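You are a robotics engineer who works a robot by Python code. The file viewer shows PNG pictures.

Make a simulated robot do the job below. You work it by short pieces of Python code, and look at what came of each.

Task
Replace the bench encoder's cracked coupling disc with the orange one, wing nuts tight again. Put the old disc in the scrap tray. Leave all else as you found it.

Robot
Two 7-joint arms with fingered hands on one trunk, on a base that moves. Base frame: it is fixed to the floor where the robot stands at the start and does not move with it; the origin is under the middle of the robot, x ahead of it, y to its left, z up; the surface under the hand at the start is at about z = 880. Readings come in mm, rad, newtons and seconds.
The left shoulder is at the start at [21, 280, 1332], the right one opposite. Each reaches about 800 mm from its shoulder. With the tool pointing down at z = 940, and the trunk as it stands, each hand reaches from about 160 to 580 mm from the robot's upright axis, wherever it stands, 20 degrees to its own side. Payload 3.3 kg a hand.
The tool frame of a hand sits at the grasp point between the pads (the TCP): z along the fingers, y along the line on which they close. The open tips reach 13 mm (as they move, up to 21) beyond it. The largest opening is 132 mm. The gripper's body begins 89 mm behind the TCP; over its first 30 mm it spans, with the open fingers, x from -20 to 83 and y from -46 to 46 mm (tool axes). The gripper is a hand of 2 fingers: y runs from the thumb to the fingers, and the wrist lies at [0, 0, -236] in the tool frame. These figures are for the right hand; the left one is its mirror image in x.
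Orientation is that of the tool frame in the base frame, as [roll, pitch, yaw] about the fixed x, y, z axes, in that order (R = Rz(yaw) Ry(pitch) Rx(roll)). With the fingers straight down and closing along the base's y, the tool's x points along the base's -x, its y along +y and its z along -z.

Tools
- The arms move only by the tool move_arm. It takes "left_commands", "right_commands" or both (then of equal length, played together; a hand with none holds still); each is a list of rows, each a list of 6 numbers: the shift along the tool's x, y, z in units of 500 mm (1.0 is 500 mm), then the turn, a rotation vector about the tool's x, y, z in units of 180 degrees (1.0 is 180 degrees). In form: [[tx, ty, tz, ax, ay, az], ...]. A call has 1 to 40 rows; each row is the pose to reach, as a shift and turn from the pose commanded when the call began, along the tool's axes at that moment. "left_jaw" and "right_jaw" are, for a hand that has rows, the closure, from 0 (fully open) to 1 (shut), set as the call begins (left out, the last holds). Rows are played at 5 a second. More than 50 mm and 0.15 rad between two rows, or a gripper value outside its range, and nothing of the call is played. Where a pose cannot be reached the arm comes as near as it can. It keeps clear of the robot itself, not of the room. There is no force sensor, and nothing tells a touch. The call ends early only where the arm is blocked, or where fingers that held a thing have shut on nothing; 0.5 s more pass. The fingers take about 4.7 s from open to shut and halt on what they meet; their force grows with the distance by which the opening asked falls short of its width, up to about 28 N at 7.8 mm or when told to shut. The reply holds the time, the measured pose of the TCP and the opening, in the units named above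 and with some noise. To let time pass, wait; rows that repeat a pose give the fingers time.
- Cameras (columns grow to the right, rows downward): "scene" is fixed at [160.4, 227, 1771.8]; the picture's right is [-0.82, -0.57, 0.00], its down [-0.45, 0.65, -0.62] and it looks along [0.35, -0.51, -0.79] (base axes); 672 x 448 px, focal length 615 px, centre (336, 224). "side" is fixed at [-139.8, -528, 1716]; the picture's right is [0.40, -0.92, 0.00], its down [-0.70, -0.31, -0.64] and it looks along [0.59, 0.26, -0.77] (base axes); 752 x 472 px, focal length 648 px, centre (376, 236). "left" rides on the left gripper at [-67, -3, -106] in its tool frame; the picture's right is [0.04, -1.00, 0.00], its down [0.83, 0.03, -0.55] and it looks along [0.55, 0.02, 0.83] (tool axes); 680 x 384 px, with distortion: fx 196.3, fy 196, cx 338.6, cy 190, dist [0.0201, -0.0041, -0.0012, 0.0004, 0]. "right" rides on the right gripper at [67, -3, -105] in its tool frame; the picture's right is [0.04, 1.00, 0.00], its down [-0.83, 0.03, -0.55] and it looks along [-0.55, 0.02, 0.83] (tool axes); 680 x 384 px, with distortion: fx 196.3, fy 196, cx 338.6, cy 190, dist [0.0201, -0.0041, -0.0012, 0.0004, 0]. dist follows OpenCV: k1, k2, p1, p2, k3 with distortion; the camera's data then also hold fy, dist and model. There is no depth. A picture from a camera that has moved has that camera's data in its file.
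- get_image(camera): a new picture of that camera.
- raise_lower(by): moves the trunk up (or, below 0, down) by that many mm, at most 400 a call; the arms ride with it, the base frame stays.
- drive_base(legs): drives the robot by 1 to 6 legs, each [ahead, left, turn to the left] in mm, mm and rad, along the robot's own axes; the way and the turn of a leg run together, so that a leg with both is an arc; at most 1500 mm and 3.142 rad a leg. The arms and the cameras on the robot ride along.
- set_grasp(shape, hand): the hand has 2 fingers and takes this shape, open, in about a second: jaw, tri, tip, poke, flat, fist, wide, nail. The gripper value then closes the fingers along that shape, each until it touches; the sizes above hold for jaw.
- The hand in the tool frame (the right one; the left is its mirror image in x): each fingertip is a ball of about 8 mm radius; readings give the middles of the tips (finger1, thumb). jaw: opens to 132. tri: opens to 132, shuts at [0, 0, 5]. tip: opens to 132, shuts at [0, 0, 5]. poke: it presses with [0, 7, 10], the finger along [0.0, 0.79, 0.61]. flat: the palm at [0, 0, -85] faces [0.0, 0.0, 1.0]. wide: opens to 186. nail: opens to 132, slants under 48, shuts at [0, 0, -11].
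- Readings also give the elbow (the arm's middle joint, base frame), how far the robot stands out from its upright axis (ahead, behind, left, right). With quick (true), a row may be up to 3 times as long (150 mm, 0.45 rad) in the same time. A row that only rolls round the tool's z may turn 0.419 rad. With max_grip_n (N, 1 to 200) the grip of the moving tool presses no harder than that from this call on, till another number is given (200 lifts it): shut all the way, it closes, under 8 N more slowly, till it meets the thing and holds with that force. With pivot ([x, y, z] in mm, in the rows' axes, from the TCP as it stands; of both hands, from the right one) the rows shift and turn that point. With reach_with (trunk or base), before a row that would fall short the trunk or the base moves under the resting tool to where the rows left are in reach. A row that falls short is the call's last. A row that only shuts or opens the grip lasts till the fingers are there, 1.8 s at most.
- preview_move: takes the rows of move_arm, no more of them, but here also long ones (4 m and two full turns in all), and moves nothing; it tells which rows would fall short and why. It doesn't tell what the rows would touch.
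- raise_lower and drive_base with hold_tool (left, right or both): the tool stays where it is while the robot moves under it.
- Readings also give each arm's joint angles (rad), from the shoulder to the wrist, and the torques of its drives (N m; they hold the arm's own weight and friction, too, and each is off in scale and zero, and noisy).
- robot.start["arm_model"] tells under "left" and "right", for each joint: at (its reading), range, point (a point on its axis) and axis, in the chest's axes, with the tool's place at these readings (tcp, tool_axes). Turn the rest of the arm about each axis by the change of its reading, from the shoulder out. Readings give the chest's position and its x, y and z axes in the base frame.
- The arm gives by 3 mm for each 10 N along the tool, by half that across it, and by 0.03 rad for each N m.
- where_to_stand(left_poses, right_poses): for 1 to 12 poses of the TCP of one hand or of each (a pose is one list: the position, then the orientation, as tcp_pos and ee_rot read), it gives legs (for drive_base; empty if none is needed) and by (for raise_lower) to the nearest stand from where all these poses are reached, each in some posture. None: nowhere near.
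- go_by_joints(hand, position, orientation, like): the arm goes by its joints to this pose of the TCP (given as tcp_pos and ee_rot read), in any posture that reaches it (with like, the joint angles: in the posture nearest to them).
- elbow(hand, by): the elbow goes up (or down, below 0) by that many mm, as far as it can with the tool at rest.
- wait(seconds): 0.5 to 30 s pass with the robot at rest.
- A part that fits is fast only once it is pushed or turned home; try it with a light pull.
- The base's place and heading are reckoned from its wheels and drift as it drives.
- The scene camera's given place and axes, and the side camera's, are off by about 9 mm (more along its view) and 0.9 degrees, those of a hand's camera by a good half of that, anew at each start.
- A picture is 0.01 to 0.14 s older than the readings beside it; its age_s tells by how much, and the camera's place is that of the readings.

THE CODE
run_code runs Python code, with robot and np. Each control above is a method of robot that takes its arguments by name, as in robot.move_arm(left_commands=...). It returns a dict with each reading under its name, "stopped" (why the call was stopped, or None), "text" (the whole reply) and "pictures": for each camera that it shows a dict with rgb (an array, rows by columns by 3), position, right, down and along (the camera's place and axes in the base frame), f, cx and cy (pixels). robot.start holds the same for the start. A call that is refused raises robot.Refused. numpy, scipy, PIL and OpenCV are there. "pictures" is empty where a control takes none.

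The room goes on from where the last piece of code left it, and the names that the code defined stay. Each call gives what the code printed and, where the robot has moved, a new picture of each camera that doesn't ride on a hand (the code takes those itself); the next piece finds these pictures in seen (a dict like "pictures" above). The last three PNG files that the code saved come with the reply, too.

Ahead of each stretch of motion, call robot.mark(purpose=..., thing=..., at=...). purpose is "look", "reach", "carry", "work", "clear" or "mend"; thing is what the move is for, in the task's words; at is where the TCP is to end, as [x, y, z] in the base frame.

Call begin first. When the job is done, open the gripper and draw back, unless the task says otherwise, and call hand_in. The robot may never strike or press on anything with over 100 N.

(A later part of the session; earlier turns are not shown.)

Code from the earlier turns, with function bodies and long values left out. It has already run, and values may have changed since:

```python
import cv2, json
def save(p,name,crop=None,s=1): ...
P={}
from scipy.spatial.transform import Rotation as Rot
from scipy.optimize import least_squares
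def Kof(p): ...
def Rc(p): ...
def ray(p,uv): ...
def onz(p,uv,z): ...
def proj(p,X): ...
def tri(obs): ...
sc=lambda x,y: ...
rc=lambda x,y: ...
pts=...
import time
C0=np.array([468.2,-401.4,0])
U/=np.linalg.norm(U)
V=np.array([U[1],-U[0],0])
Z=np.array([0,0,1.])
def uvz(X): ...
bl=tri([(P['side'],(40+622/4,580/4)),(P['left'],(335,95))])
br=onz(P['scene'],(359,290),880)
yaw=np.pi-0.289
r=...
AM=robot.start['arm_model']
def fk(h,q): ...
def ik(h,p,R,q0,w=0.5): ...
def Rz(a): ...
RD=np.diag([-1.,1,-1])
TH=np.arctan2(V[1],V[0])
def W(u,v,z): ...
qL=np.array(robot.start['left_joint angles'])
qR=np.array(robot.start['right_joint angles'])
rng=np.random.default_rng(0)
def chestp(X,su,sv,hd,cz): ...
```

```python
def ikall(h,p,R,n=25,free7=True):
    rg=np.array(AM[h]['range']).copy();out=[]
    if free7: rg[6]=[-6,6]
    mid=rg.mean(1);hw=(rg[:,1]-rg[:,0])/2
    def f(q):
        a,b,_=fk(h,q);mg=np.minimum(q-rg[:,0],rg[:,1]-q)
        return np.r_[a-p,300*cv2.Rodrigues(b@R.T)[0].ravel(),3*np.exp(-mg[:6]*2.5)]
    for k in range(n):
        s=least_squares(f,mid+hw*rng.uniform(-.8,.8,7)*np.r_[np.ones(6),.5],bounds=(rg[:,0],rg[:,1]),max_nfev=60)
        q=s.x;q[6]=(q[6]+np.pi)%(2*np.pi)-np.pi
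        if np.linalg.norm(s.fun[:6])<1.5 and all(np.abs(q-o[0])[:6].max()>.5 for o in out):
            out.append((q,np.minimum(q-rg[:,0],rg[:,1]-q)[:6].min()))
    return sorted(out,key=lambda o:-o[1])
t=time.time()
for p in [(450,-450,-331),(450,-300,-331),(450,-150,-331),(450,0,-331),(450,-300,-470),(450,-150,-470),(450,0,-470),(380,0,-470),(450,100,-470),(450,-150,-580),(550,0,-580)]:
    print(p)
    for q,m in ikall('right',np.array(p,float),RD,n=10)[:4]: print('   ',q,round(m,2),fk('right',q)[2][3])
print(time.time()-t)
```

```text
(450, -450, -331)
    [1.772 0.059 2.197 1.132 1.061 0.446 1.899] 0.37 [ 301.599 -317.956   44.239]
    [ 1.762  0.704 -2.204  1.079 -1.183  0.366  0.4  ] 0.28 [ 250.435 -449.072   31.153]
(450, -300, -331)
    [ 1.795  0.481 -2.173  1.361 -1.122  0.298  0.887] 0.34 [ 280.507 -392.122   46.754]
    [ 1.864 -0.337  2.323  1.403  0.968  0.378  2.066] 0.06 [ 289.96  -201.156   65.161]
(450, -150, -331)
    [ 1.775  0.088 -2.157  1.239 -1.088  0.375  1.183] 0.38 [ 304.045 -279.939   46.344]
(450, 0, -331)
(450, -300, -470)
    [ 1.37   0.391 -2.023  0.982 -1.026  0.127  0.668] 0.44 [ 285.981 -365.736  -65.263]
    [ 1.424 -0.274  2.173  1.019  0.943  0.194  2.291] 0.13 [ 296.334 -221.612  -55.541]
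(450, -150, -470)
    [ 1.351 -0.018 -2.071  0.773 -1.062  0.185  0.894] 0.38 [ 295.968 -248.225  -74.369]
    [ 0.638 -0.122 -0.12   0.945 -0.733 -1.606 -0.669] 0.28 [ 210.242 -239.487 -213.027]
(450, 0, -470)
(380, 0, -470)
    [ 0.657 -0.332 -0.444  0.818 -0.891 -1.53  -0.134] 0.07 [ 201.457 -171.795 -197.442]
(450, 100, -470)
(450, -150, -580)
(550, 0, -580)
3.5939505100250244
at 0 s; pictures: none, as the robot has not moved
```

```python
def Rside(az,dip):
    # left hand: z along azimuth az dipping by dip, camera (-x) on top
    z=np.array([np.cos(az)*np.cos(dip),np.sin(az)*np.cos(dip),-np.sin(dip)])
    y=np.array([-np.sin(az),np.cos(az),0]);x=np.cross(y,z);return np.array([x,y,z]).T
print(Rside(0,0))
for X,Y in [(420,-120),(420,-170),(420,-220)]:
  for az in [-35,-50]:
    for dip in [0,25,50]:
      s=[]
      for z in [-295,-235]:
        o=ikall('left',np.array([X,Y,z],float),Rside(np.radians(az),np.radians(dip)),n=7)
        s.append((o[0][0].round(2),round(o[0][1],2)) if o else None)
      print(X,Y,az,dip,*s)
for Y in [-50,-100,-150,-250,-430]:
  for X in [380,420,500]:
    s=[]
    for z in [-435,-330,-240]:
        q,e=ik('right',np.array([X,Y,z],float),RD,np.array([1.6,.2,-2.1,1.2,-1.1,.3,1]));s.append((q.round(2),round(e)))
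    print(X,Y,*s)
```

```text
[[-0. -0.  1.]
 [ 0.  1.  0.]
 [-1.  0. -0.]]
420 -120 -35 0 (array([ 0.34, -0.02, -1.38,  1.42,  0.72, -0.19,  1.86]), np.float64(0.38)) (array([ 0.41, -0.  , -1.39,  1.64,  0.75, -0.39,  1.76]), np.float64(0.4))
420 -120 -35 25 (array([ 0.5 , -0.03, -1.33,  1.68,  0.55, -0.94,  1.88]), np.float64(0.37)) (array([ 0.98,  0.06, -1.56,  1.83,  0.15, -1.22,  2.67]), np.float64(0.46))
420 -120 -35 50 (array([ 1.45, -0.21, -1.65,  1.44, -1.06, -0.68, -2.28]), np.float64(0.2)) (array([ 1.76, -0.24, -1.76,  1.52, -1.06, -0.43, -2.03]), np.float64(0.16))
420 -120 -50 0 (array([ 0.61,  0.17, -1.57,  1.47,  0.56, -0.15,  2.21]), np.float64(0.57)) (array([ 0.75,  0.21, -1.63,  1.68,  0.58, -0.37,  2.24]), np.float64(0.61))
420 -120 -50 25 (array([ 0.99,  0.2 , -1.64,  1.72,  0.02, -0.76,  2.73]), np.float64(0.6)) (array([ 0.94,  0.19, -1.34,  1.84, -0.3 , -0.88,  2.78]), np.float64(0.59))
420 -120 -50 50 (array([ 1.44, -0.07, -1.65,  1.49, -0.88, -0.52, -2.65]), np.float64(0.33)) (array([ 1.7 , -0.09, -1.73,  1.56, -0.9 , -0.35, -2.42]), np.float64(0.31))
420 -170 -35 0 (array([ 0.41, -0.2 , -1.46,  1.19,  0.78, -0.19,  1.94]), np.float64(0.21)) (array([ 0.49, -0.16, -1.49,  1.42,  0.82, -0.4 ,  1.85]), np.float64(0.24))
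420 -170 -35 25 (array([ 0.88, -0.12, -1.69,  1.49,  0.39, -1.05,  2.54]), np.float64(0.28)) (array([ 1.04, -0.11, -1.59,  1.64,  0.05, -1.2 ,  2.82]), np.float64(0.29))
420 -170 -35 50 (array([ 0.88, -0.36, -1.01,  1.23, -0.83, -1.24,  2.99]), np.float64(0.04)) (array([ 1.64, -0.4 , -1.62,  1.22, -1.13, -0.5 , -2.22]), np.float64(0.01))
420 -170 -50 0 (array([ 0.32, -0.08, -1.08,  1.33,  0.19, -0.04,  1.82]), np.float64(0.32)) (array([ 0.48, -0.  , -1.25,  1.54,  0.31, -0.28,  1.96]), np.float64(0.4))
420 -170 -50 25 (array([ 0.73,  0.  , -1.34,  1.55, -0.02, -0.76,  2.38]), np.float64(0.4)) (array([ 0.81, -0.01, -1.23,  1.68, -0.24, -0.91,  2.52]), np.float64(0.39))
420 -170 -50 50 (array([ 1.34, -0.24, -1.52,  1.24, -0.92, -0.57, -2.81]), np.float64(0.16)) (array([ 1.63, -0.26, -1.64,  1.32, -0.95, -0.36, -2.52]), np.float64(0.14))
420 -220 -35 0 (array([ 0.49, -0.4 , -1.6 ,  0.85,  0.84, -0.21,  2.14]), np.float64(0.0)) (array([ 0.58, -0.34, -1.6 ,  1.14,  0.86, -0.42,  2.01]), np.float64(0.06))
420 -220 -35 25 (array([ 0.91, -0.3 , -1.7 ,  1.26,  0.28, -1.  ,  2.66]), np.float64(0.1)) (array([ 1.04, -0.29, -1.58,  1.41,  0.03, -1.15,  2.83]), np.float64(0.12))
420 -220 -35 50 None None
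420 -220 -50 0 (array([ 0.57, -0.2 , -1.5 ,  1.07,  0.51, -0.09,  2.18]), np.float64(0.2)) (array([ 0.69, -0.14, -1.55,  1.32,  0.52, -0.32,  2.2 ]), np.float64(0.26))
420 -220 -50 25 (array([ 0.74, -0.17, -1.35,  1.34,  0.02, -0.73,  2.34]), np.float64(0.23)) (array([ 1.08, -0.14, -1.5 ,  1.47, -0.21, -0.84,  2.87]), np.float64(0.26))
420 -220 -50 50 None None
380 -50 (array([ 1.43, -0.13, -1.99,  1.12, -1.15,  0.05,  1.29]), 0) (array([ 1.66, -0.06, -1.84,  1.34, -1.32,  0.15,  1.41]), 0) (array([ 1.87, -0.05, -1.77,  1.38, -1.42,  0.34,  1.43]), 0)
420 -50 (array([ 1.4 , -0.24, -2.01,  0.76, -1.17,  0.17,  1.07]), 0) (array([ 1.69, -0.15, -1.98,  1.08, -1.25,  0.31,  1.26]), 0) (array([ 1.88, -0.14, -1.89,  1.1 , -1.39,  0.44,  1.23]), 0)
500 -50 (array([ 1.4 , -0.38, -2.55,  0.43, -0.84,  0.67,  1.19]), 27) (array([ 1.68, -0.38, -2.55,  0.59, -0.9 ,  0.85,  1.25]), 12) (array([ 1.9 , -0.38, -2.55,  0.66, -0.94,  1.02,  1.25]), 10)
380 -100 (array([ 1.47,  0.04, -2.01,  1.32, -1.11,  0.01,  1.3 ]), 0) (array([ 1.71,  0.1 , -1.91,  1.53, -1.25,  0.15,  1.43]), 0) (array([ 1.89,  0.12, -1.79,  1.56, -1.4 ,  0.32,  1.44]), 0)
420 -100 (array([ 1.44, -0.04, -2.01,  1.03, -1.13,  0.11,  1.12]), 0) (array([ 1.68,  0.03, -1.91,  1.26, -1.29,  0.21,  1.23]), 0) (array([ 1.86,  0.05, -1.81,  1.28, -1.44,  0.34,  1.22]), 0)
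500 -100 (array([ 1.39, -0.32, -2.55,  0.39, -0.88,  0.7 ,  1.07]), 13) (array([ 1.69, -0.28, -2.52,  0.64, -0.94,  0.83,  1.15]), 0) (array([ 1.91, -0.28, -2.51,  0.72, -1.02,  0.97,  1.12]), 0)
380 -150 (array([ 1.49,  0.19, -2.04,  1.45, -1.08, -0.02,  1.27]), 0) (array([ 1.67,  0.27, -1.85,  1.63, -1.32,  0.09,  1.36]), 0) (array([ 1.87,  0.29, -1.75,  1.68, -1.44,  0.27,  1.38]), 0)
420 -150 (array([ 1.48,  0.12, -2.06,  1.2 , -1.07,  0.1 ,  1.12]), 0) (array([ 1.69,  0.2 , -1.92,  1.39, -1.27,  0.18,  1.2 ]), 0) (array([ 1.86,  0.21, -1.81,  1.42, -1.44,  0.31,  1.19]), 0)
500 -150 (array([ 1.39, -0.23, -2.55,  0.39, -0.9 ,  0.73,  0.98]), 2) (array([ 1.69, -0.11, -2.3 ,  0.73, -1.12,  0.62,  0.94]), 0) (array([ 1.86, -0.13, -2.26,  0.69, -1.32,  0.74,  0.81]), 0)
380 -250 (array([ 1.52,  0.48, -2.09,  1.58, -1.03, -0.04,  1.09]), 0) (array([ 1.83,  0.52, -2.11,  1.79, -1.13,  0.14,  1.23]), 0) (array([ 2.04,  0.54, -2.04,  1.84, -1.26,  0.34,  1.25]), 0)
420 -250 (array([ 1.5 ,  0.4 , -2.08,  1.34, -1.04,  0.06,  0.97]), 0) (array([ 1.79,  0.45, -2.09,  1.55, -1.15,  0.21,  1.09]), 0) (array([ 2.  ,  0.46, -2.05,  1.59, -1.28,  0.38,  1.09]), 0)
500 -250 (array([ 1.41,  0.05, -2.23,  0.5 , -1.06,  0.48,  0.63]), 0) (array([ 1.71,  0.19, -2.21,  0.91, -1.15,  0.48,  0.78]), 0) (array([ 1.84,  0.18, -2.05,  0.82, -1.44,  0.49,  0.61]), 0)
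380 -430 (array([ 1.52,  0.88, -2.1 ,  1.41, -1.  ,  0.05,  0.56]), 0) (array([ 1.84,  0.95, -2.14,  1.6 , -1.23,  0.15,  0.63]), 0) (array([ 2.18,  0.9 , -2.29,  1.65, -1.32,  0.34,  0.65]), 0)
420 -430 (array([ 1.48,  0.74, -2.08,  1.15, -1.02,  0.16,  0.47]), 0) (array([ 1.79,  0.82, -2.13,  1.35, -1.22,  0.23,  0.54]), 0) (array([ 2.08,  0.78, -2.26,  1.4 , -1.32,  0.41,  0.55]), 0)
500 -430 (array([ 1.36,  0.29, -2.55,  0.33, -0.82,  0.82,  0.49]), 3) (array([ 1.71,  0.41, -2.5 ,  0.72, -1.01,  0.72,  0.45]), 0) (array([ 1.88,  0.37, -2.55,  0.65, -1.24,  0.85,  0.29]), 0)
at 0 s; pictures: none, as the robot has not moved
```

```python
CH=np.array(robot.start['chest position']);CA=np.array(robot.start['chest axes']).T
def jpath(h,q0,q1,n=9):
    for s in np.linspace(0,1,n):
        a,b,pts=fk(h,q0+(q1-q0)*s);X=CH+CA@a
        print(round(s,2),X.round(),uvz(X).round(),'z',(CA@b)[:,2].round(2),'wrist',uvz(CH+CA@pts[5]).round(),'elb',(CH+CA@pts[3]).round())
qR1,e=ik('right',np.array([410,-245,-220.]),RD,np.array([2.1,.46,-2.2,1.59,-1.1,.5,1.09]));print(qR1,e)
jpath('right',qR,qR1)
RL=Rside(np.radians(-50),np.radians(25))
for p in [(330,90,-230),(300,60,-260)]:
  qL1,e=ik('left',np.array(p,float),RL,np.array([.73,0,-1.34,1.55,0,-.76,2.38]));print(qL1,e)
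  jpath('left',qL,qL1)
```

```text
[ 2.152  0.422 -2.211  1.68  -1.138  0.486  1.193] 7.402273514246263e-05
0.0 [ 310. -403. 1090.] [ -47. -151. 1090.] z [ 0. -0. -1.] wrist [ -47. -152. 1327.] elb [ 146. -498. 1482.]
0.12 [ 298. -453. 1092.] [ -98. -149. 1092.] z [ 0.09  0.12 -0.99] wrist [-132. -161. 1326.] elb [  77. -541. 1454.]
0.25 [ 290. -445. 1067.] [ -92. -158. 1067.] z [ 0.16  0.32 -0.94] wrist [-175. -172. 1288.] elb [  40. -566. 1395.]
0.38 [ 302. -388. 1040.] [ -34. -163. 1040.] z [ 0.16  0.52 -0.84] wrist [-163. -165. 1238.] elb [  48. -572. 1329.]
0.5 [ 322. -305. 1031.] [  51. -167. 1031.] z [ 0.09  0.67 -0.74] wrist [-106. -142. 1206.] elb [  94. -560. 1283.]
0.62 [ 335. -228. 1038.] [ 128. -177. 1038.] z [-0.05  0.7  -0.71] wrist [ -27. -118. 1206.] elb [ 162. -530. 1275.]
0.75 [ 343. -184. 1047.] [ 172. -182. 1047.] z [-0.17  0.59 -0.79] wrist [  50. -104. 1234.] elb [ 226. -488. 1311.]
0.88 [ 365. -191. 1062.] [ 172. -159. 1062.] z [-0.16  0.34 -0.93] wrist [ 106.  -98. 1280.] elb [ 263. -436. 1382.]
1.0 [ 413. -248. 1108.] [ 132.  -96. 1108.] z [-0.01  0.   -1.  ] wrist [ 132.  -95. 1344.] elb [ 260. -380. 1468.]
[ 0.929  1.04  -1.57   2.493  0.008 -0.672  2.662] 9.8565230788202
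0.0 [ 534.  148. 1088.] [ 545.  -93. 1088.] z [ 0. -0. -1.] wrist [ 545.  -94. 1325.] elb [ 287.  212. 1234.]
0.12 [ 601.  213. 1129.] [ 626.  -48. 1129.] z [ 0.35  0.16 -0.92] wrist [ 567. -117. 1348.] elb [ 290.  252. 1224.]
0.25 [ 642.  250. 1182.] [ 674.  -19. 1182.] z [ 0.63  0.27 -0.73] wrist [ 571. -144. 1355.] elb [ 288.  293. 1215.]
0.38 [ 656.  252. 1227.] [ 680.   -6. 1227.] z [ 0.83  0.27 -0.5 ] wrist [ 563. -175. 1344.] elb [ 279.  335. 1208.]
0.5 [ 647.  224. 1244.] [ 650.   -7. 1244.] z [ 0.94  0.15 -0.31] wrist [ 553. -210. 1317.] elb [ 265.  376. 1204.]
0.62 [ 611.  179. 1228.] [ 597.  -29. 1228.] z [ 0.97 -0.06 -0.22] wrist [ 546. -254. 1279.] elb [ 245.  415. 1204.]
0.75 [ 547.  136. 1184.] [ 537.  -77. 1184.] z [ 0.92 -0.3  -0.24] wrist [ 544. -307. 1240.] elb [ 220.  453. 1208.]
0.88 [ 455.  104. 1131.] [ 480. -157. 1131.] z [ 0.78 -0.53 -0.33] wrist [ 547. -370. 1209.] elb [ 191.  487. 1216.]
1.0 [ 340.   86. 1094.] [ 431. -262. 1094.] z [ 0.57 -0.7  -0.42] wrist [ 552. -439. 1193.] elb [ 157.  516. 1229.]
[ 0.347  0.849 -1.161  2.493  0.009 -0.788  2.285] 6.820927586773745
0.0 [ 534.  148. 1088.] [ 545.  -93. 1088.] z [ 0. -0. -1.] wrist [ 545.  -94. 1325.] elb [ 287.  212. 1234.]
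0.12 [ 581.  203. 1089.] [ 611.  -64. 1089.] z [ 0.27  0.11 -0.96] wrist [ 569. -117. 1315.] elb [ 281.  246. 1205.]
0.25 [ 610.  239. 1099.] [ 655.  -47. 1099.] z [ 0.49  0.19 -0.85] wrist [ 577. -146. 1299.] elb [ 269.  282. 1178.]
0.38 [ 620.  249. 1110.] [ 667.  -40. 1110.] z [ 0.68  0.21 -0.7 ] wrist [ 573. -179. 1276.] elb [ 250.  318. 1155.]
0.5 [ 610.  231. 1114.] [ 647.  -44. 1114.] z [ 0.81  0.14 -0.56] wrist [ 560. -219. 1247.] elb [ 225.  353. 1137.]
0.62 [ 575.  191. 1105.] [ 598.  -67. 1105.] z [ 0.88 -0.02 -0.47] wrist [ 544. -268. 1215.] elb [ 197.  388. 1126.]
0.75 [ 511.  141. 1086.] [ 532. -113. 1086.] z [ 0.87 -0.25 -0.43] wrist [ 529. -327. 1187.] elb [ 166.  421. 1122.]
0.88 [ 420.   93. 1067.] [ 460. -187. 1067.] z [ 0.76 -0.49 -0.43] wrist [ 518. -393. 1168.] elb [ 133.  452. 1125.]
1.0 [ 307.   56. 1065.] [ 392. -285. 1065.] z [ 0.58 -0.7  -0.42] wrist [ 512. -463. 1164.] elb [ 102.  481. 1136.]
at 0 s; pictures: none, as the robot has not moved
```

```python
def pose(r,h): return np.array(r[h+'_tcp_pos'],float),Rot.from_euler('xyz',r[h+'_ee_rot']).as_matrix()
LOG=[]
def snap(c='right',n=4,tag=''):
    rs=[robot.get_image(camera=c) for _ in range(n)]
    p=dict(rs[-1]['pictures'][c])
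    p['rgb']=np.mean([r['pictures'][c]['rgb'] for r in rs],0).round().astype(np.uint8)
    for k in ['position','right','down','along']: p[k]=np.mean([r['pictures'][c][k] for r in rs],0)
    p['rs']=[{k:v for k,v in r.items() if k!='pictures'} for r in rs];p['cam']=c;p['tag']=tag
    p['allpos']=np.array([r['pictures'][c]['position'] for r in rs])
    LOG.append(p);return p
S0=snap('right',tag='start');print(S0['rs'][0],S0['allpos'])
SC0=snap('scene',n=6,tag='start')
robot.mark(purpose='reach',thing='wing nut',at=[415,-248,1110])
r=robot.go_by_joints(hand='right',position=[415,-248,1110],orientation=[np.pi,0,np.pi],like=qR1.tolist())
print(r['text'])
S1=snap('right',tag='ready');save(S1,'r.png',s=2)
```

```text
{'stopped': None, 'text': 'taken', 'taken': ''} [[ 247.9 -407.8 1192.2]
 [ 247.9 -407.8 1192.2]
 [ 247.9 -407.8 1192.2]
 [ 247.9 -407.8 1192.2]]
Traceback (most recent call last):
  File "code9", line 15, in <module>
    r=robot.go_by_joints(hand='right',position=[415,-248,1110],orientation=[np.pi,0,np.pi],like=qR1.tolist())
Refused: it found no way there; nothing moved
at 0 s; pictures: scene, side
```

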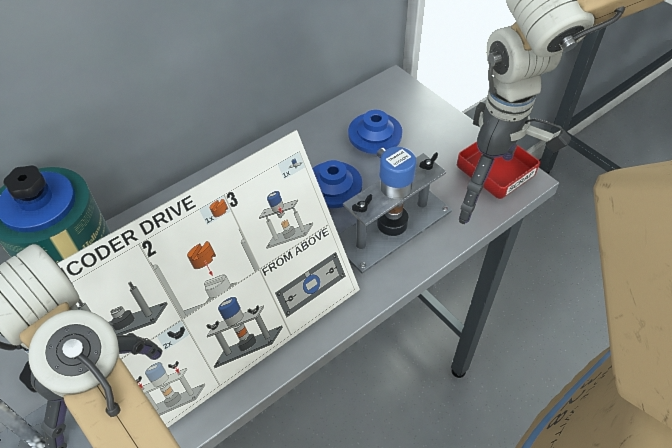

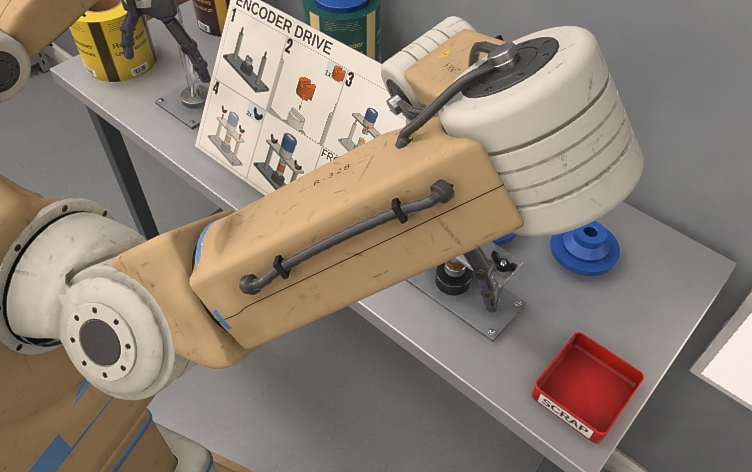

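```python
CMD={h:pose(robot.start,h) for h in ['left','right']}
def rows_from(h,poses):
    p0,R0=CMD[h]
    return [list(map(float,np.r_[R0.T@(p-p0)/500,Rot.from_matrix(R0.T@R).as_rotvec()/np.pi])) for p,R in poses]
def path(h,wps,step=35,ang=.13,start=None):
    p0,R0=start or CMD[h];out=[]
    for w in wps:
        p,R=np.array(w[0],float),(w[1] if w[1] is not None else R0);st=w[2] if len(w)>2 else step
        rv=Rot.from_matrix(R0.T@R).as_rotvec()
        n=max(1,int(np.ceil(max(np.linalg.norm(p-p0)/st,np.linalg.norm(rv)/ang)-1e-6)))
        out+=[(p0+(p-p0)*k/n,R0@Rot.from_rotvec(rv*k/n).as_matrix()) for k in range(1,n+1)]
        p0,R0=p,R
    return out
print(robot.preview_move(right_commands=rows_from('right',path('right',[([415,-248,1110],RD)])))['text'])
qR1,e=ik('right',np.array([410,-245,-200.]),RD,np.array([2.4,.4,-2.45,1.7,-.95,.75,1.2]));print(qR1,e)
jpath('right',qR,qR1)
```

```text
right hand would fall short: row 6 (row 6: joint 1, 2, 5 at its end (1 is at the shoulder); short by 21.0 mm and 0.0 rad; another posture of the arm reaches the last pose; with reach_with the robot looks for a place from which the rows are in reach)
right fingertips at the last pose, as now bent (base frame): [[413.0, -173.0, 1106.0], [413.0, -321.0, 1106.0]]
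[ 2.316  0.331 -2.44   1.711 -0.905  0.619  1.278] 0.0001294724119328588
0.0 [ 310. -403. 1090.] [ -47. -151. 1090.] z [ 0. -0. -1.] wrist [ -47. -152. 1327.] elb [ 146. -498. 1482.]
0.12 [ 297. -446. 1091.] [ -91. -151. 1091.] z [ 0.1   0.16 -0.98] wrist [-134. -162. 1323.] elb [  74. -543. 1452.]
0.25 [ 294. -425. 1066.] [ -72. -160. 1066.] z [ 0.17  0.39 -0.91] wrist [-172. -173. 1280.] elb [  39. -568. 1388.]
0.38 [ 310. -354. 1046.] [   0. -165. 1046.] z [ 0.17  0.61 -0.77] wrist [-150. -163. 1228.] elb [  52. -572. 1320.]
0.5 [ 328. -261. 1047.] [  95. -175. 1047.] z [ 0.07  0.76 -0.65] wrist [ -81. -139. 1201.] elb [ 107. -555. 1278.]
0.62 [ 331. -181. 1059.] [ 172. -194. 1059.] z [-0.11  0.77 -0.63] wrist [   5. -118. 1208.] elb [ 180. -521. 1282.]
0.75 [ 332. -146. 1066.] [ 206. -203. 1066.] z [-0.23  0.63 -0.74] wrist [  79. -109. 1241.] elb [ 240. -474. 1332.]
0.88 [ 357. -170. 1075.] [ 190. -173. 1075.] z [-0.2   0.36 -0.91] wrist [ 123. -103. 1290.] elb [ 265. -418. 1415.]
1.0 [ 413. -248. 1128.] [ 132.  -96. 1128.] z [-0.01  0.   -1.  ] wrist [ 132.  -94. 1364.] elb [ 242. -358. 1506.]
at 0 s; pictures: scene, side
```

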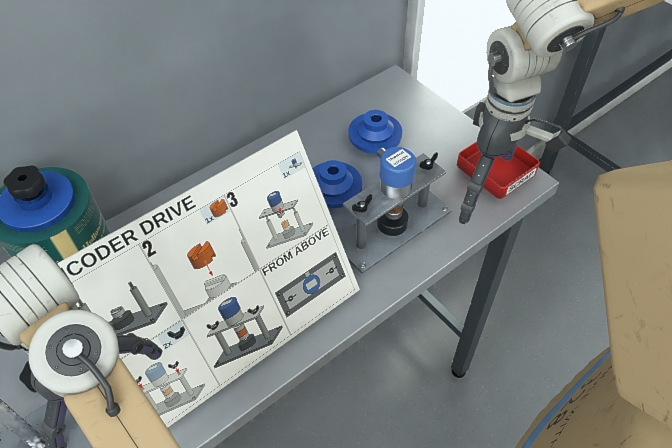

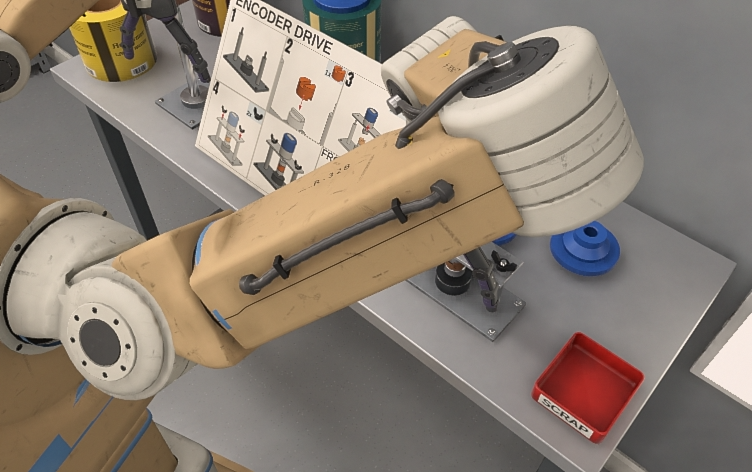

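```python
robot.mark(purpose='reach',thing='wing nut',at=[415,-255,1130])
r=robot.go_by_joints(hand='right',position=[415,-255,1130],orientation=[np.pi,0,np.pi],like=qR1.tolist())
print(r['text']);CMD['right']=(np.array([415,-255,1130.]),RD)
S1=snap('right',tag='ready');save(S1,'r.png',s=2)
```

```text
Traceback (most recent call last):
  File "code11", line 3, in <module>
    r=robot.go_by_joints(hand='right',position=[415,-255,1130],orientation=[np.pi,0,np.pi],like=qR1.tolist())
Refused: it found no way there; nothing moved
at 0 s; pictures: scene, side
```

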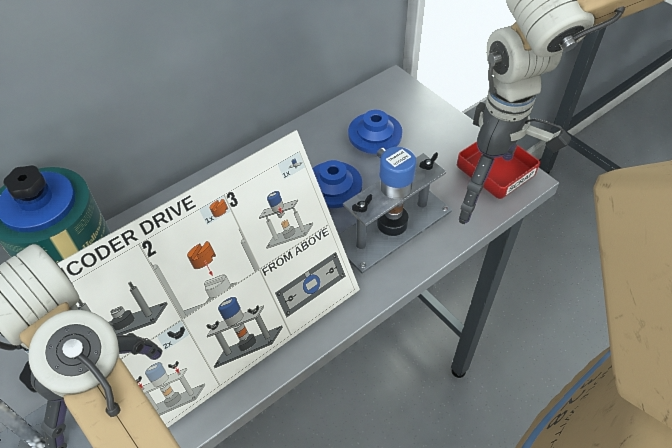

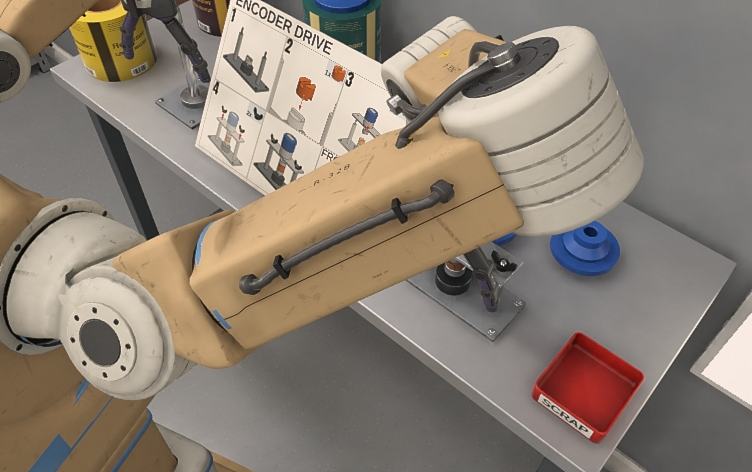

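```python
def pathstat(q0,q1):
    Xs=np.array([CH+CA@fk('right',q0+(q1-q0)*s)[0] for s in np.linspace(0,1,21)])
    L=np.linspace(Xs[0],Xs[-1],21)
    return round(np.linalg.norm(Xs-L,axis=1).max()),round(min(Xs[0,2],Xs[-1,2])-Xs[:,2].min())
for p in [(415,-255,1050),(415,-255,1130),(400,-330,1100),(400,-400,1100),(400,-400,1150),(350,-400,1100),(350,-300,1050),(350,-300,1150),(380,-480,1090),(380,-480,1150),(330,-480,1090)]:
    s=[]
    for q0 in [[1.7,.6,-1.7,1.6,-1.4,.1,1],[2.0,.5,-2.1,1.6,-1.2,.4,1],[2.4,.4,-2.5,1.7,-.9,.75,1.2]]:
        q,e=ik('right',CA.T@(np.array(p)-CH),CA.T@RD,np.array(q0));s.append((q[:3].round(1),pathstat(qR,q)))
    print(p,*s)
```

```text
(415, -255, 1050) (array([ 1.8,  0.5, -1.8]), (125, 59)) (array([ 1.9,  0.5, -2.1]), (109, 53)) (array([ 2.1,  0.3, -2.5]), (169, 44))
(415, -255, 1130) (array([ 2. ,  0.5, -1.9]), (113, 57)) (array([ 2.1,  0.5, -2.1]), (111, 54)) (array([ 2.3,  0.3, -2.4]), (160, 46))
(400, -330, 1100) (array([ 2. ,  0.7, -2. ]), (109, 68)) (array([ 2.1,  0.7, -2.2]), (110, 67)) (array([ 2.3,  0.6, -2.5]), (153, 65))
(400, -400, 1100) (array([ 2.1,  0.8, -2.1]), (110, 75)) (array([ 2.2,  0.8, -2.3]), (113, 77)) (array([ 2.3,  0.7, -2.5]), (146, 80))
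(400, -400, 1150) (array([ 2.3,  0.8, -2.2]), (117, 57)) (array([ 2.3,  0.7, -2.3]), (128, 58)) (array([ 2.4,  0.7, -2.5]), (152, 60))
(350, -400, 1100) (array([ 2.2,  1. , -2.1]), (99, 56)) (array([ 2.3,  0.9, -2.3]), (97, 59)) (array([ 2.4,  0.9, -2.5]), (123, 61))
(350, -300, 1050) (array([ 1.8,  0.8, -1.8]), (105, 39)) (array([ 2. ,  0.7, -2.1]), (94, 36)) (array([ 2.2,  0.6, -2.5]), (150, 31))
(350, -300, 1150) (array([ 2.2,  0.7, -2. ]), (89, 25)) (array([ 2.3,  0.7, -2.2]), (105, 25)) (array([ 2.5,  0.6, -2.5]), (156, 24))
(380, -480, 1090) (array([ 2.1,  1. , -2.2]), (109, 82)) (array([ 2.2,  1. , -2.3]), (109, 87)) (array([ 2.3,  0.9, -2.5]), (130, 93))
(380, -480, 1150) (array([ 2.4,  0.9, -2.4]), (128, 67)) (array([ 2.4,  0.9, -2.5]), (133, 68)) (array([ 2.4,  0.9, -2.5]), (141, 70))
(330, -480, 1090) (array([ 2.3,  1.1, -2.3]), (103, 66)) (array([ 2.4,  1.1, -2.5]), (98, 69)) (array([ 2.4,  1.1, -2.5]), (99, 72))
at 0 s; pictures: none, as the robot has not moved
```

```python
tg=np.array([355,-280,1140.])
qR1,e=ik('right',CA.T@(tg-CH),CA.T@RD,np.array([2.0,.5,-2.1,1.6,-1.2,.4,1]));print(qR1,pathstat(qR,qR1))
robot.mark(purpose='reach',thing='wing nut',at=tg.tolist())
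r=robot.go_by_joints(hand='right',position=tg.tolist(),orientation=[np.pi,0,np.pi],like=qR1.tolist())
print(r['text']);CMD['right']=(tg,RD)
S1=snap('right',tag='ready');save(S1,'r.png',s=2)
```

```text
[ 2.249  0.65  -2.074  1.986 -1.299  0.452  1.263] (99, 29)
Traceback (most recent call last):
  File "code13", line 5, in <module>
    r=robot.go_by_joints(hand='right',position=tg.tolist(),orientation=[np.pi,0,np.pi],like=qR1.tolist())
Refused: it found no way there; nothing moved
at 0 s; pictures: scene, side
```

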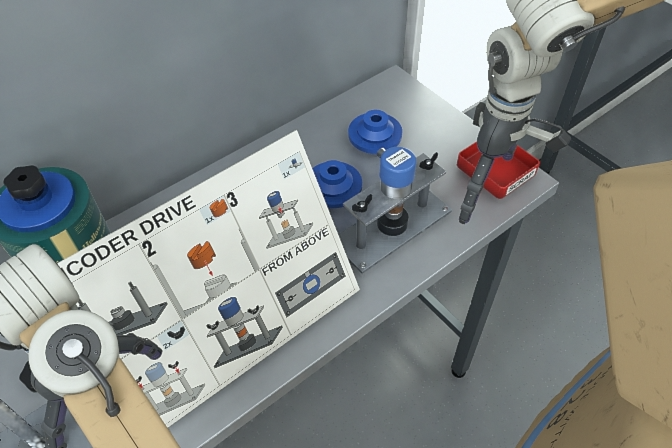

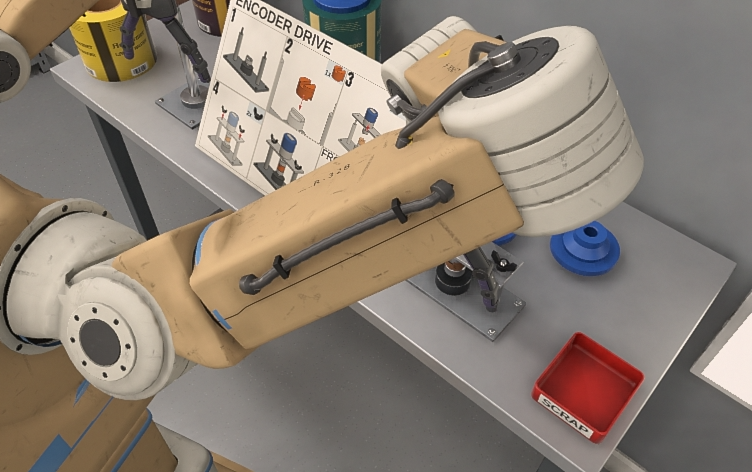

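```python
for tg in [[345,190,1070],[380,200,1070]]:
    print(robot.preview_move(left_commands=rows_from('left',path('left',[(tg,RL)])))['text'])
q=qL.copy()
for p,R in path('left',[([360,200,1070],RL)]):
    q,e=ik('left',CA.T@(p-CH),CA.T@R,q);print(q,round(e))
for wps in [[([300,-570,1000],RD),([400,-480,1000],RD),([415,-250,1100],RD)],[([330,-560,1090],RD),([420,-480,1090],RD),([415,-250,1100],RD)],[([450,-500,1090],RD),([415,-250,1100],RD)],[([315,-480,1000],RD),([415,-250,1100],RD)]]:
    print(robot.preview_move(right_commands=rows_from('right',path('right',wps)))['text'])
```

```text
left hand would fall short: row 1, 2, 3, 4, 5, 6, 7, 8, 9, 10, 11 (row 1: joint 6 at its end (1 is at the shoulder); short by 17.0 mm and 0.105 rad; another posture of the arm reaches the last pose; with reach_with the robot looks for a place from which the rows are in reach)
left fingertips at the last pose, as now bent (base frame): [[401.0, 235.0, 1069.0], [287.0, 139.0, 1069.0]]
left hand would fall short: row 1, 2, 3, 4, 5, 6, 7, 8, 9, 10, 11 (row 1: joint 6 at its end (1 is at the shoulder); short by 14.0 mm and 0.105 rad; another posture of the arm reaches the last pose; with reach_with the robot looks for a place from which the rows are in reach)
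left fingertips at the last pose, as now bent (base frame): [[436.0, 245.0, 1069.0], [322.0, 149.0, 1069.0]]
[ 1.009 -0.213 -0.105  1.07   0.    -1.987  1.735] 16
[ 0.834 -0.202 -0.099  1.366 -0.    -1.987  1.639] 25
[ 0.674 -0.205 -0.073  1.633 -0.    -1.987  1.526] 24
[ 0.547 -0.234 -0.021  1.844 -0.    -1.987  1.389] 18
[ 0.447 -0.295  0.062  2.01  -0.    -1.987  1.215] 11
[ 0.373 -0.381  0.164  2.14   0.035 -1.987  0.981] 4
[ 0.3   -0.381  0.162  2.239  0.303 -1.987  0.646] 1
[ 0.231 -0.381  0.159  2.307  0.59  -1.987  0.296] 6
[ 0.163 -0.381  0.142  2.359  0.861 -1.987 -0.026] 18
[ 0.084 -0.067 -0.177  2.455  1.446 -1.987 -0.224] 36
[ 0.024 -0.175 -0.115  2.493  1.446 -1.987 -0.41 ] 57
right hand would fall short: row 18 (row 18: joint 1, 2 at its end (1 is at the shoulder); short by 30.0 mm and 0.0 rad; another posture of the arm reaches the last pose; with reach_with the robot looks for a place from which the rows are in reach)
right fingertips at the last pose, as now bent (base frame): [[414.0, -175.0, 1096.0], [414.0, -323.0, 1096.0]]
right hand would fall short: row 16 (row 16: joint 1, 2 at its end (1 is at the shoulder); short by 32.0 mm and 0.0 rad; another posture of the arm reaches the last pose; with reach_with the robot looks for a place from which the rows are in reach)
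right fingertips at the last pose, as now bent (base frame): [[414.0, -175.0, 1096.0], [414.0, -323.0, 1096.0]]
right hand would fall short: row 13 (row 13: joint 1, 2 at its end (1 is at the shoulder); short by 32.0 mm and 0.0 rad; another posture of the arm reaches the last pose; with reach_with the robot looks for a place from which the rows are in reach)
right fingertips at the last pose, as now bent (base frame): [[414.0, -175.0, 1096.0], [414.0, -323.0, 1096.0]]
right hand would fall short: row 12 (row 12: joint 1, 2 at its end (1 is at the shoulder); short by 25.0 mm and 0.0 rad; another posture of the arm reaches the last pose; with reach_with the robot looks for a place from which the rows are in reach)
right fingertips at the last pose, as now bent (base frame): [[414.0, -175.0, 1096.0], [414.0, -323.0, 1096.0]]
at 0 s; pictures: scene, side
```

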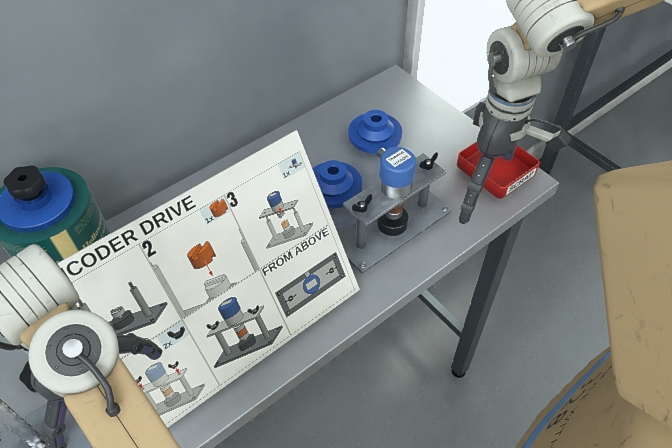

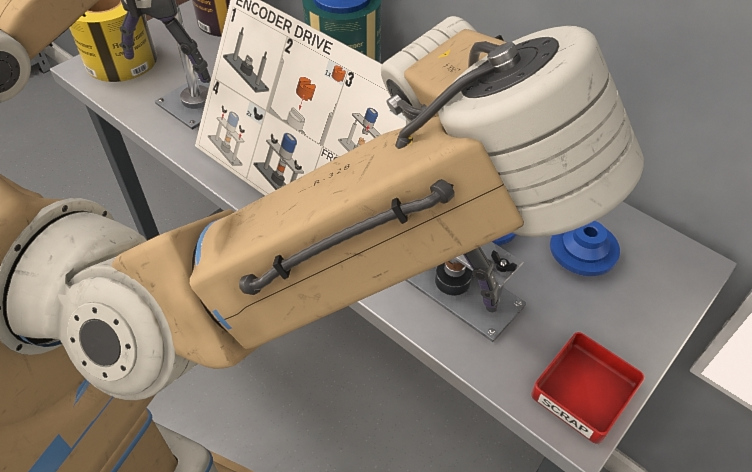

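```python
def fkw(h,q): a,b,_=fk(h,q);return CH+CA@a,CA@b
def bez(h,q0,q1,n=16,wt=0):
    rg=np.array(AM[h]['range']);S=np.linspace(0,1,n+1)[1:]
    Q=lambda c:np.array([(1-s)**3*q0+3*s*(1-s)**2*c[:7]+3*s*s*(1-s)*c[7:]+s**3*q1 for s in S])
    X0=fkw(h,q0)[0];X1=fkw(h,q1)[0];c0=np.r_[q0+(q1-q0)/3,q0+(q1-q0)*2/3]
    def f(c):
        qs=Q(c);mg=np.minimum(qs-rg[:,0],rg[:,1]-qs)
        return np.r_[np.concatenate([fkw(h,q)[0]-(X0+(X1-X0)*s) for q,s in zip(qs,S)]),1000*np.maximum(0,np.minimum(.3,S*1.2)[:,None]-mg).ravel(),150*(c-c0)]
    return Q(least_squares(f,c0).x)
tgL=np.array([370,190,1070.])
qL1,e=ik('left',CA.T@(tgL-CH),CA.T@RL,np.array([.5,.6,-1.0,2.1,0,-.9,2.2]));print(qL1,e)
QL=bez('left',qL,qL1)
d0=CMD['left'][0]-fkw('left',qL)[0]
PL=[(fkw('left',q)[0]+d0*(1-(i+1)/len(QL)),fkw('left',q)[1]) for i,q in enumerate(QL)]
for q,(p,R) in zip(QL,PL): print(q.round(2),uvz(p).round(),uvz(p+83*R[:,1]).round(),uvz(p-83*R[:,1]).round())
print(robot.preview_move(left_commands=rows_from('left',PL))['text'])
print('spindle',uvz(onz(P['side'],(40+615/4,380/4),900)))
qR1,e=ik('right',np.array([410,-245,-220.]),RD,np.array([2.0,.46,-2.1,1.59,-1.2,.4,1.09]))
PR=[fkw('right',qR+(qR1-qR)*s) for s in np.linspace(0,1,25)[1:]]
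print(robot.preview_move(right_commands=rows_from('right',PR))['text'])
```

```text
[ 0.404  1.318 -0.958  2.315 -0.141 -0.192  2.635] 0.0010391459572955293
[ 0.98 -0.17 -0.26  1.15  0.09 -1.95  1.79] [ 558.  -76. 1076.] [ 637. -100. 1079.] [ 478.  -52. 1073.]
[ 0.84 -0.1  -0.36  1.37  0.06 -1.87  1.85] [ 562.  -73. 1070.] [ 642.  -97. 1076.] [ 483.  -50. 1065.]
[ 0.73 -0.03 -0.44  1.56  0.04 -1.79  1.91] [ 562.  -76. 1068.] [ 642.  -97. 1074.] [ 482.  -54. 1061.]
[ 0.64  0.05 -0.51  1.72  0.02 -1.69  1.96] [ 559.  -82. 1066.] [ 639. -101. 1074.] [ 479.  -63. 1059.]
[ 0.56  0.15 -0.58  1.85  0.   -1.58  2.02] [ 554.  -91. 1065.] [ 635. -106. 1073.] [ 473.  -75. 1057.]
[ 0.49  0.24 -0.63  1.95 -0.02 -1.47  2.07] [ 548. -101. 1063.] [ 630. -112. 1072.] [ 467.  -90. 1054.]
[ 0.44  0.35 -0.68  2.03 -0.03 -1.36  2.13] [ 543. -113. 1061.] [ 625. -118. 1071.] [ 461. -107. 1051.]
[ 0.4   0.46 -0.73  2.09 -0.05 -1.23  2.19] [ 539. -125. 1058.] [ 622. -125. 1068.] [ 457. -125. 1048.]
[ 0.38  0.57 -0.77  2.14 -0.06 -1.11  2.24] [ 538. -138. 1055.] [ 620. -133. 1065.] [ 455. -143. 1045.]
[ 0.36  0.68 -0.8   2.17 -0.08 -0.98  2.3 ] [ 538. -152. 1052.] [ 619. -141. 1063.] [ 456. -163. 1041.]
[ 0.35  0.79 -0.83  2.2  -0.09 -0.84  2.35] [ 540. -166. 1050.] [ 620. -149. 1060.] [ 459. -183. 1039.]
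[ 0.35  0.9  -0.86  2.22 -0.1  -0.71  2.41] [ 543. -181. 1049.] [ 622. -159. 1059.] [ 463. -204. 1039.]
[ 0.36  1.01 -0.88  2.23 -0.11 -0.58  2.47] [ 546. -198. 1051.] [ 623. -170. 1059.] [ 468. -227. 1042.]
[ 0.37  1.12 -0.91  2.25 -0.12 -0.45  2.52] [ 547. -217. 1054.] [ 623. -183. 1061.] [ 472. -251. 1048.]
[ 0.39  1.22 -0.93  2.28 -0.13 -0.32  2.58] [ 545. -238. 1061.] [ 618. -198. 1065.] [ 473. -278. 1057.]
[ 0.4   1.32 -0.96  2.32 -0.14 -0.19  2.63] [ 539. -263. 1070.] [ 608. -217. 1070.] [ 470. -308. 1070.]
every row is in reach
left fingertips at the last pose, as now bent (base frame): [[426.0, 235.0, 1069.0], [312.0, 139.0, 1069.0]]
spindle [658.439  15.547 900.   ]
every row is in reach
right fingertips at the last pose, as now bent (base frame): [[412.0, -173.0, 1104.0], [412.0, -321.0, 1104.0]]
at 0 s; pictures: scene, side
```

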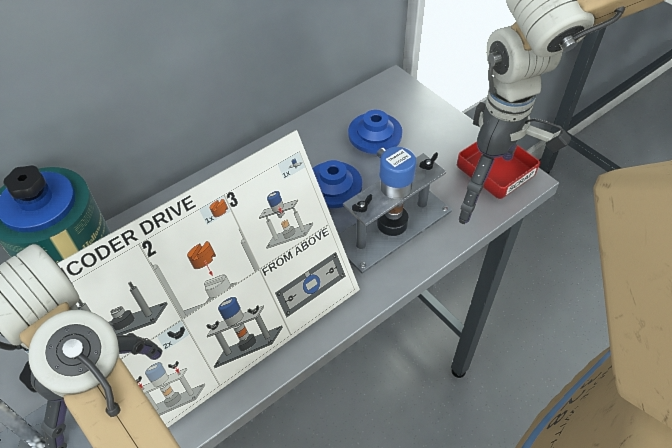

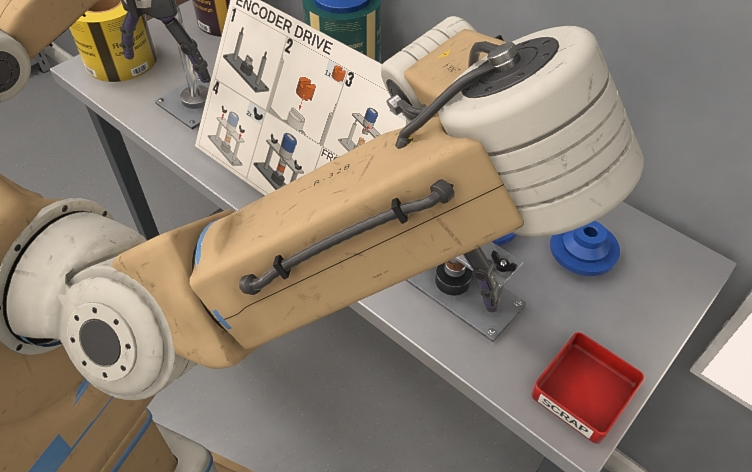

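```python
LAST={}
def brief(r,hs=('right',)):
    print('t',r['time_s'],'stopped',r['stopped'])
    for h in hs: print(' ',h,r[h+'_tcp_pos'],r[h+'_ee_rot'],'w',r[h+'_width'],r[h+'_fingertips'],'\n   q',r[h+'_joint angles'],'tq',r[h+'_joint torques'])
def play(right=None,left=None,quiet=False,**kw):
    a={}
    if right: a['right_commands']=rows_from('right',right)
    if left: a['left_commands']=rows_from('left',left)
    r=robot.move_arm(**a,**kw);LAST['r']=r
    if right: CMD['right']=right[-1]
    if left: CMD['left']=left[-1]
    if r['stopped']: print(r['text'])
    elif not quiet: brief(r,[h for h,x in (('right',right),('left',left)) if x])
    return r
QL=bez('left',qL,qL1,n=24)
PL=[(fkw('left',q)[0]+d0*(1-(i+1)/len(QL)),Rot.from_matrix(fkw('left',q)[1]).as_matrix()) for i,q in enumerate(QL)]
PR=[(p,Rot.from_matrix(R).as_matrix()) for p,R in PR];PR[-1]=(PR[-1][0],RD)
pv=robot.preview_move(right_commands=rows_from('right',PR),left_commands=rows_from('left',PL))['text'];print(pv)
if pv.startswith('every'):
    robot.mark(purpose='reach',thing='wing nut',at=PR[-1][0].tolist())
    r=play(PR,PL);print(r['text'])
    S1=snap('right',tag='ready');save(S1,'r.png',s=2)
```

```text
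every row is in reach
left fingertips at the last pose, as now bent (base frame): [[426.0, 235.0, 1069.0], [312.0, 139.0, 1069.0]]
right fingertips at the last pose, as now bent (base frame): [[412.0, -173.0, 1104.0], [412.0, -321.0, 1104.0]]
t 5.9 stopped None
  right [411.9, -245.3, 1106.4] [3.141, 0.005, 3.138] w 131.7 [[0.5, 73.9, 5.0], [-0.7, -73.7, 4.4]] 
   q [1.958, 0.517, -1.843, 1.669, -1.457, 0.314, 1.129] tq [14.21, -0.41, 6.15, -1.37, -0.2, 0.03, -0.18]
  left [366.2, 191.4, 1069.0] [-3.134, 1.13, 2.275] w 131.9 [[0.2, 74.0, 5.0], [0.1, -74.3, 5.5]] 
   q [-0.099, 1.066, -0.208, 2.34, -0.548, -0.208, 2.606] tq [6.69, 6.13, 3.87, 4.94, 1.1, 0.38, 0.13]
time_s: 5.9
left_tcp_pos: [366.2, 191.4, 1069.0]
left_ee_rot: [-3.134, 1.13, 2.275]
left_width: 131.9
left_shape: jaw
left_fingertips: [[0.2, 74.0, 5.0], [0.1, -74.3, 5.5]]
left_joint angles: [-0.099, 1.066, -0.208, 2.34, -0.548, -0.208, 2.606]
left_joint torques: [6.69, 6.13, 3.87, 4.94, 1.1, 0.38, 0.13]
left_elbow: [33.7, 530.5, 1182.1]
right_tcp_pos: [411.9, -245.3, 1106.4]
right_ee_rot: [3.141, 0.005, 3.138]
right_width: 131.7
right_shape: jaw
right_fingertips: [[0.5, 73.9, 5.0], [-0.7, -73.7, 4.4]]
right_joint angles: [1.958, 0.517, -1.843, 1.669, -1.457, 0.314, 1.129]
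right_joint torques: [14.21, -0.41, 6.15, -1.37, -0.2, 0.03, -0.18]
right_elbow: [272.2, -400.4, 1424.6]
left joints allow a turn about the tool's z of: [5.585, -0.349]
right joints allow a turn about the tool's z of: [1.745, -4.363]
trunk travel left (down, up): [-613.0, 148.0]
robot x, y, heading: [-1.1, -0.4, -0.004]
stands out: [457.0, 280.0, 609.0, 468.0]
chest position: [4.3, 1.5, 1329.7]
chest axes: [[1.0, 0.0, -0.007], [0.0, 1.0, -0.0007], [0.007, 0.0007, 1.0]]
at 6 s; pictures: scene, side, r.png
```

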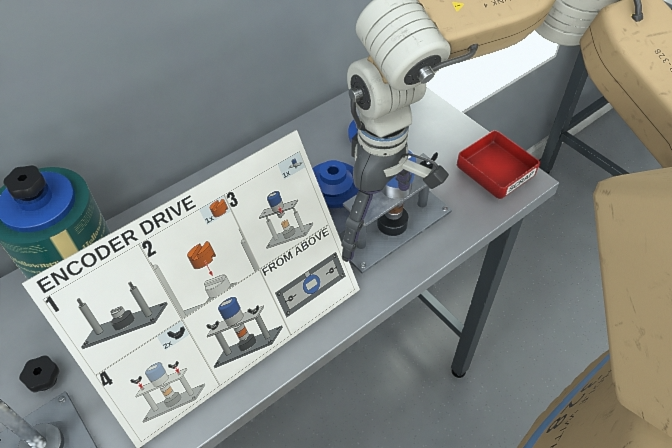

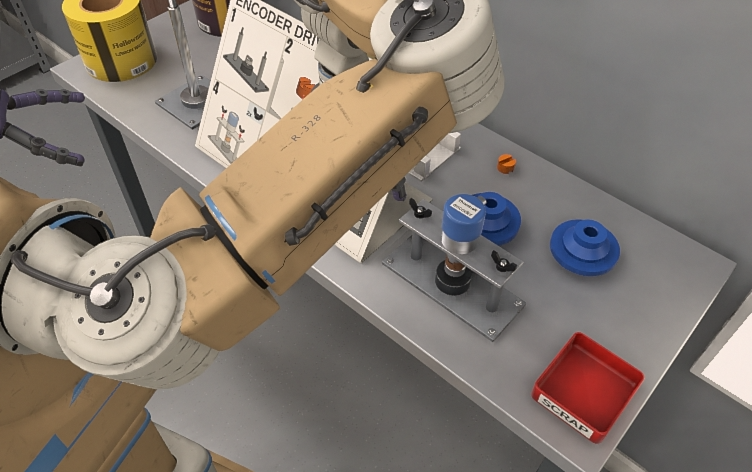

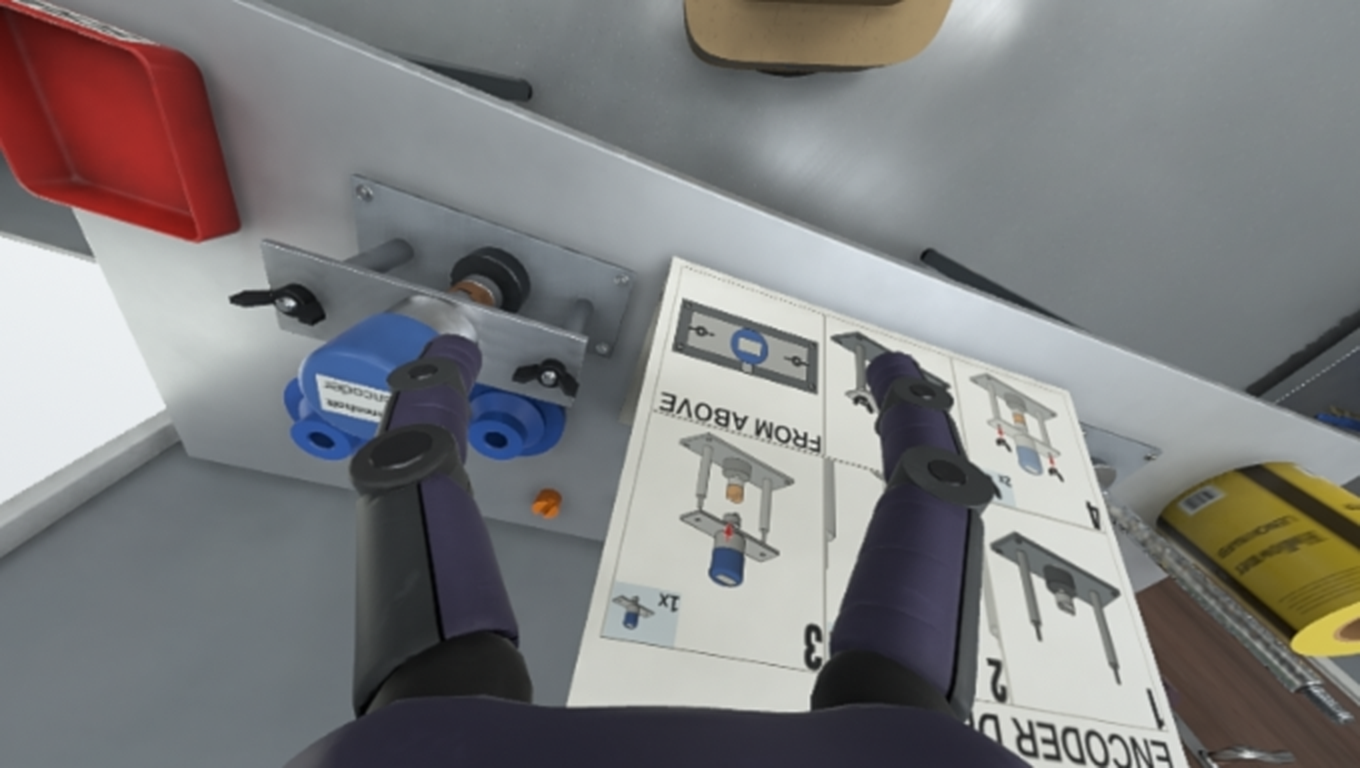

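```python
SD1=snap('side',n=6);SC1=snap('scene',n=6)
X=tri([(SD1,(507,162)),(S1,(272.5,252.5))]);print(X,uvz(X[0]),uvz(onz(SD1,(507,163),890)),uvz(onz(S1,(272.5,251.5),890)))
for uv in [(457,155),(425,178),(413,172)]: print(uvz(onz(SD1,uv,880)))
save(SD1,'a.png',(380,120,560,350),5)
save(S1,'b.png',(100,80,340,280),6)
save(SC1,'c.png',(20,190,280,448),5)
```

```text
(array([ 755.109, -399.278,  886.234]), [2.9, 2.9]) [ 83.814 274.402 886.234] [ 78.544 264.712 890.   ] [ 84.537 269.997 890.   ]
[166.228 232.268 880.   ]
[175.084 145.535 880.   ]
[201.197 143.606 880.   ]
at 6 s; pictures: a.png, b.png, c.png
```

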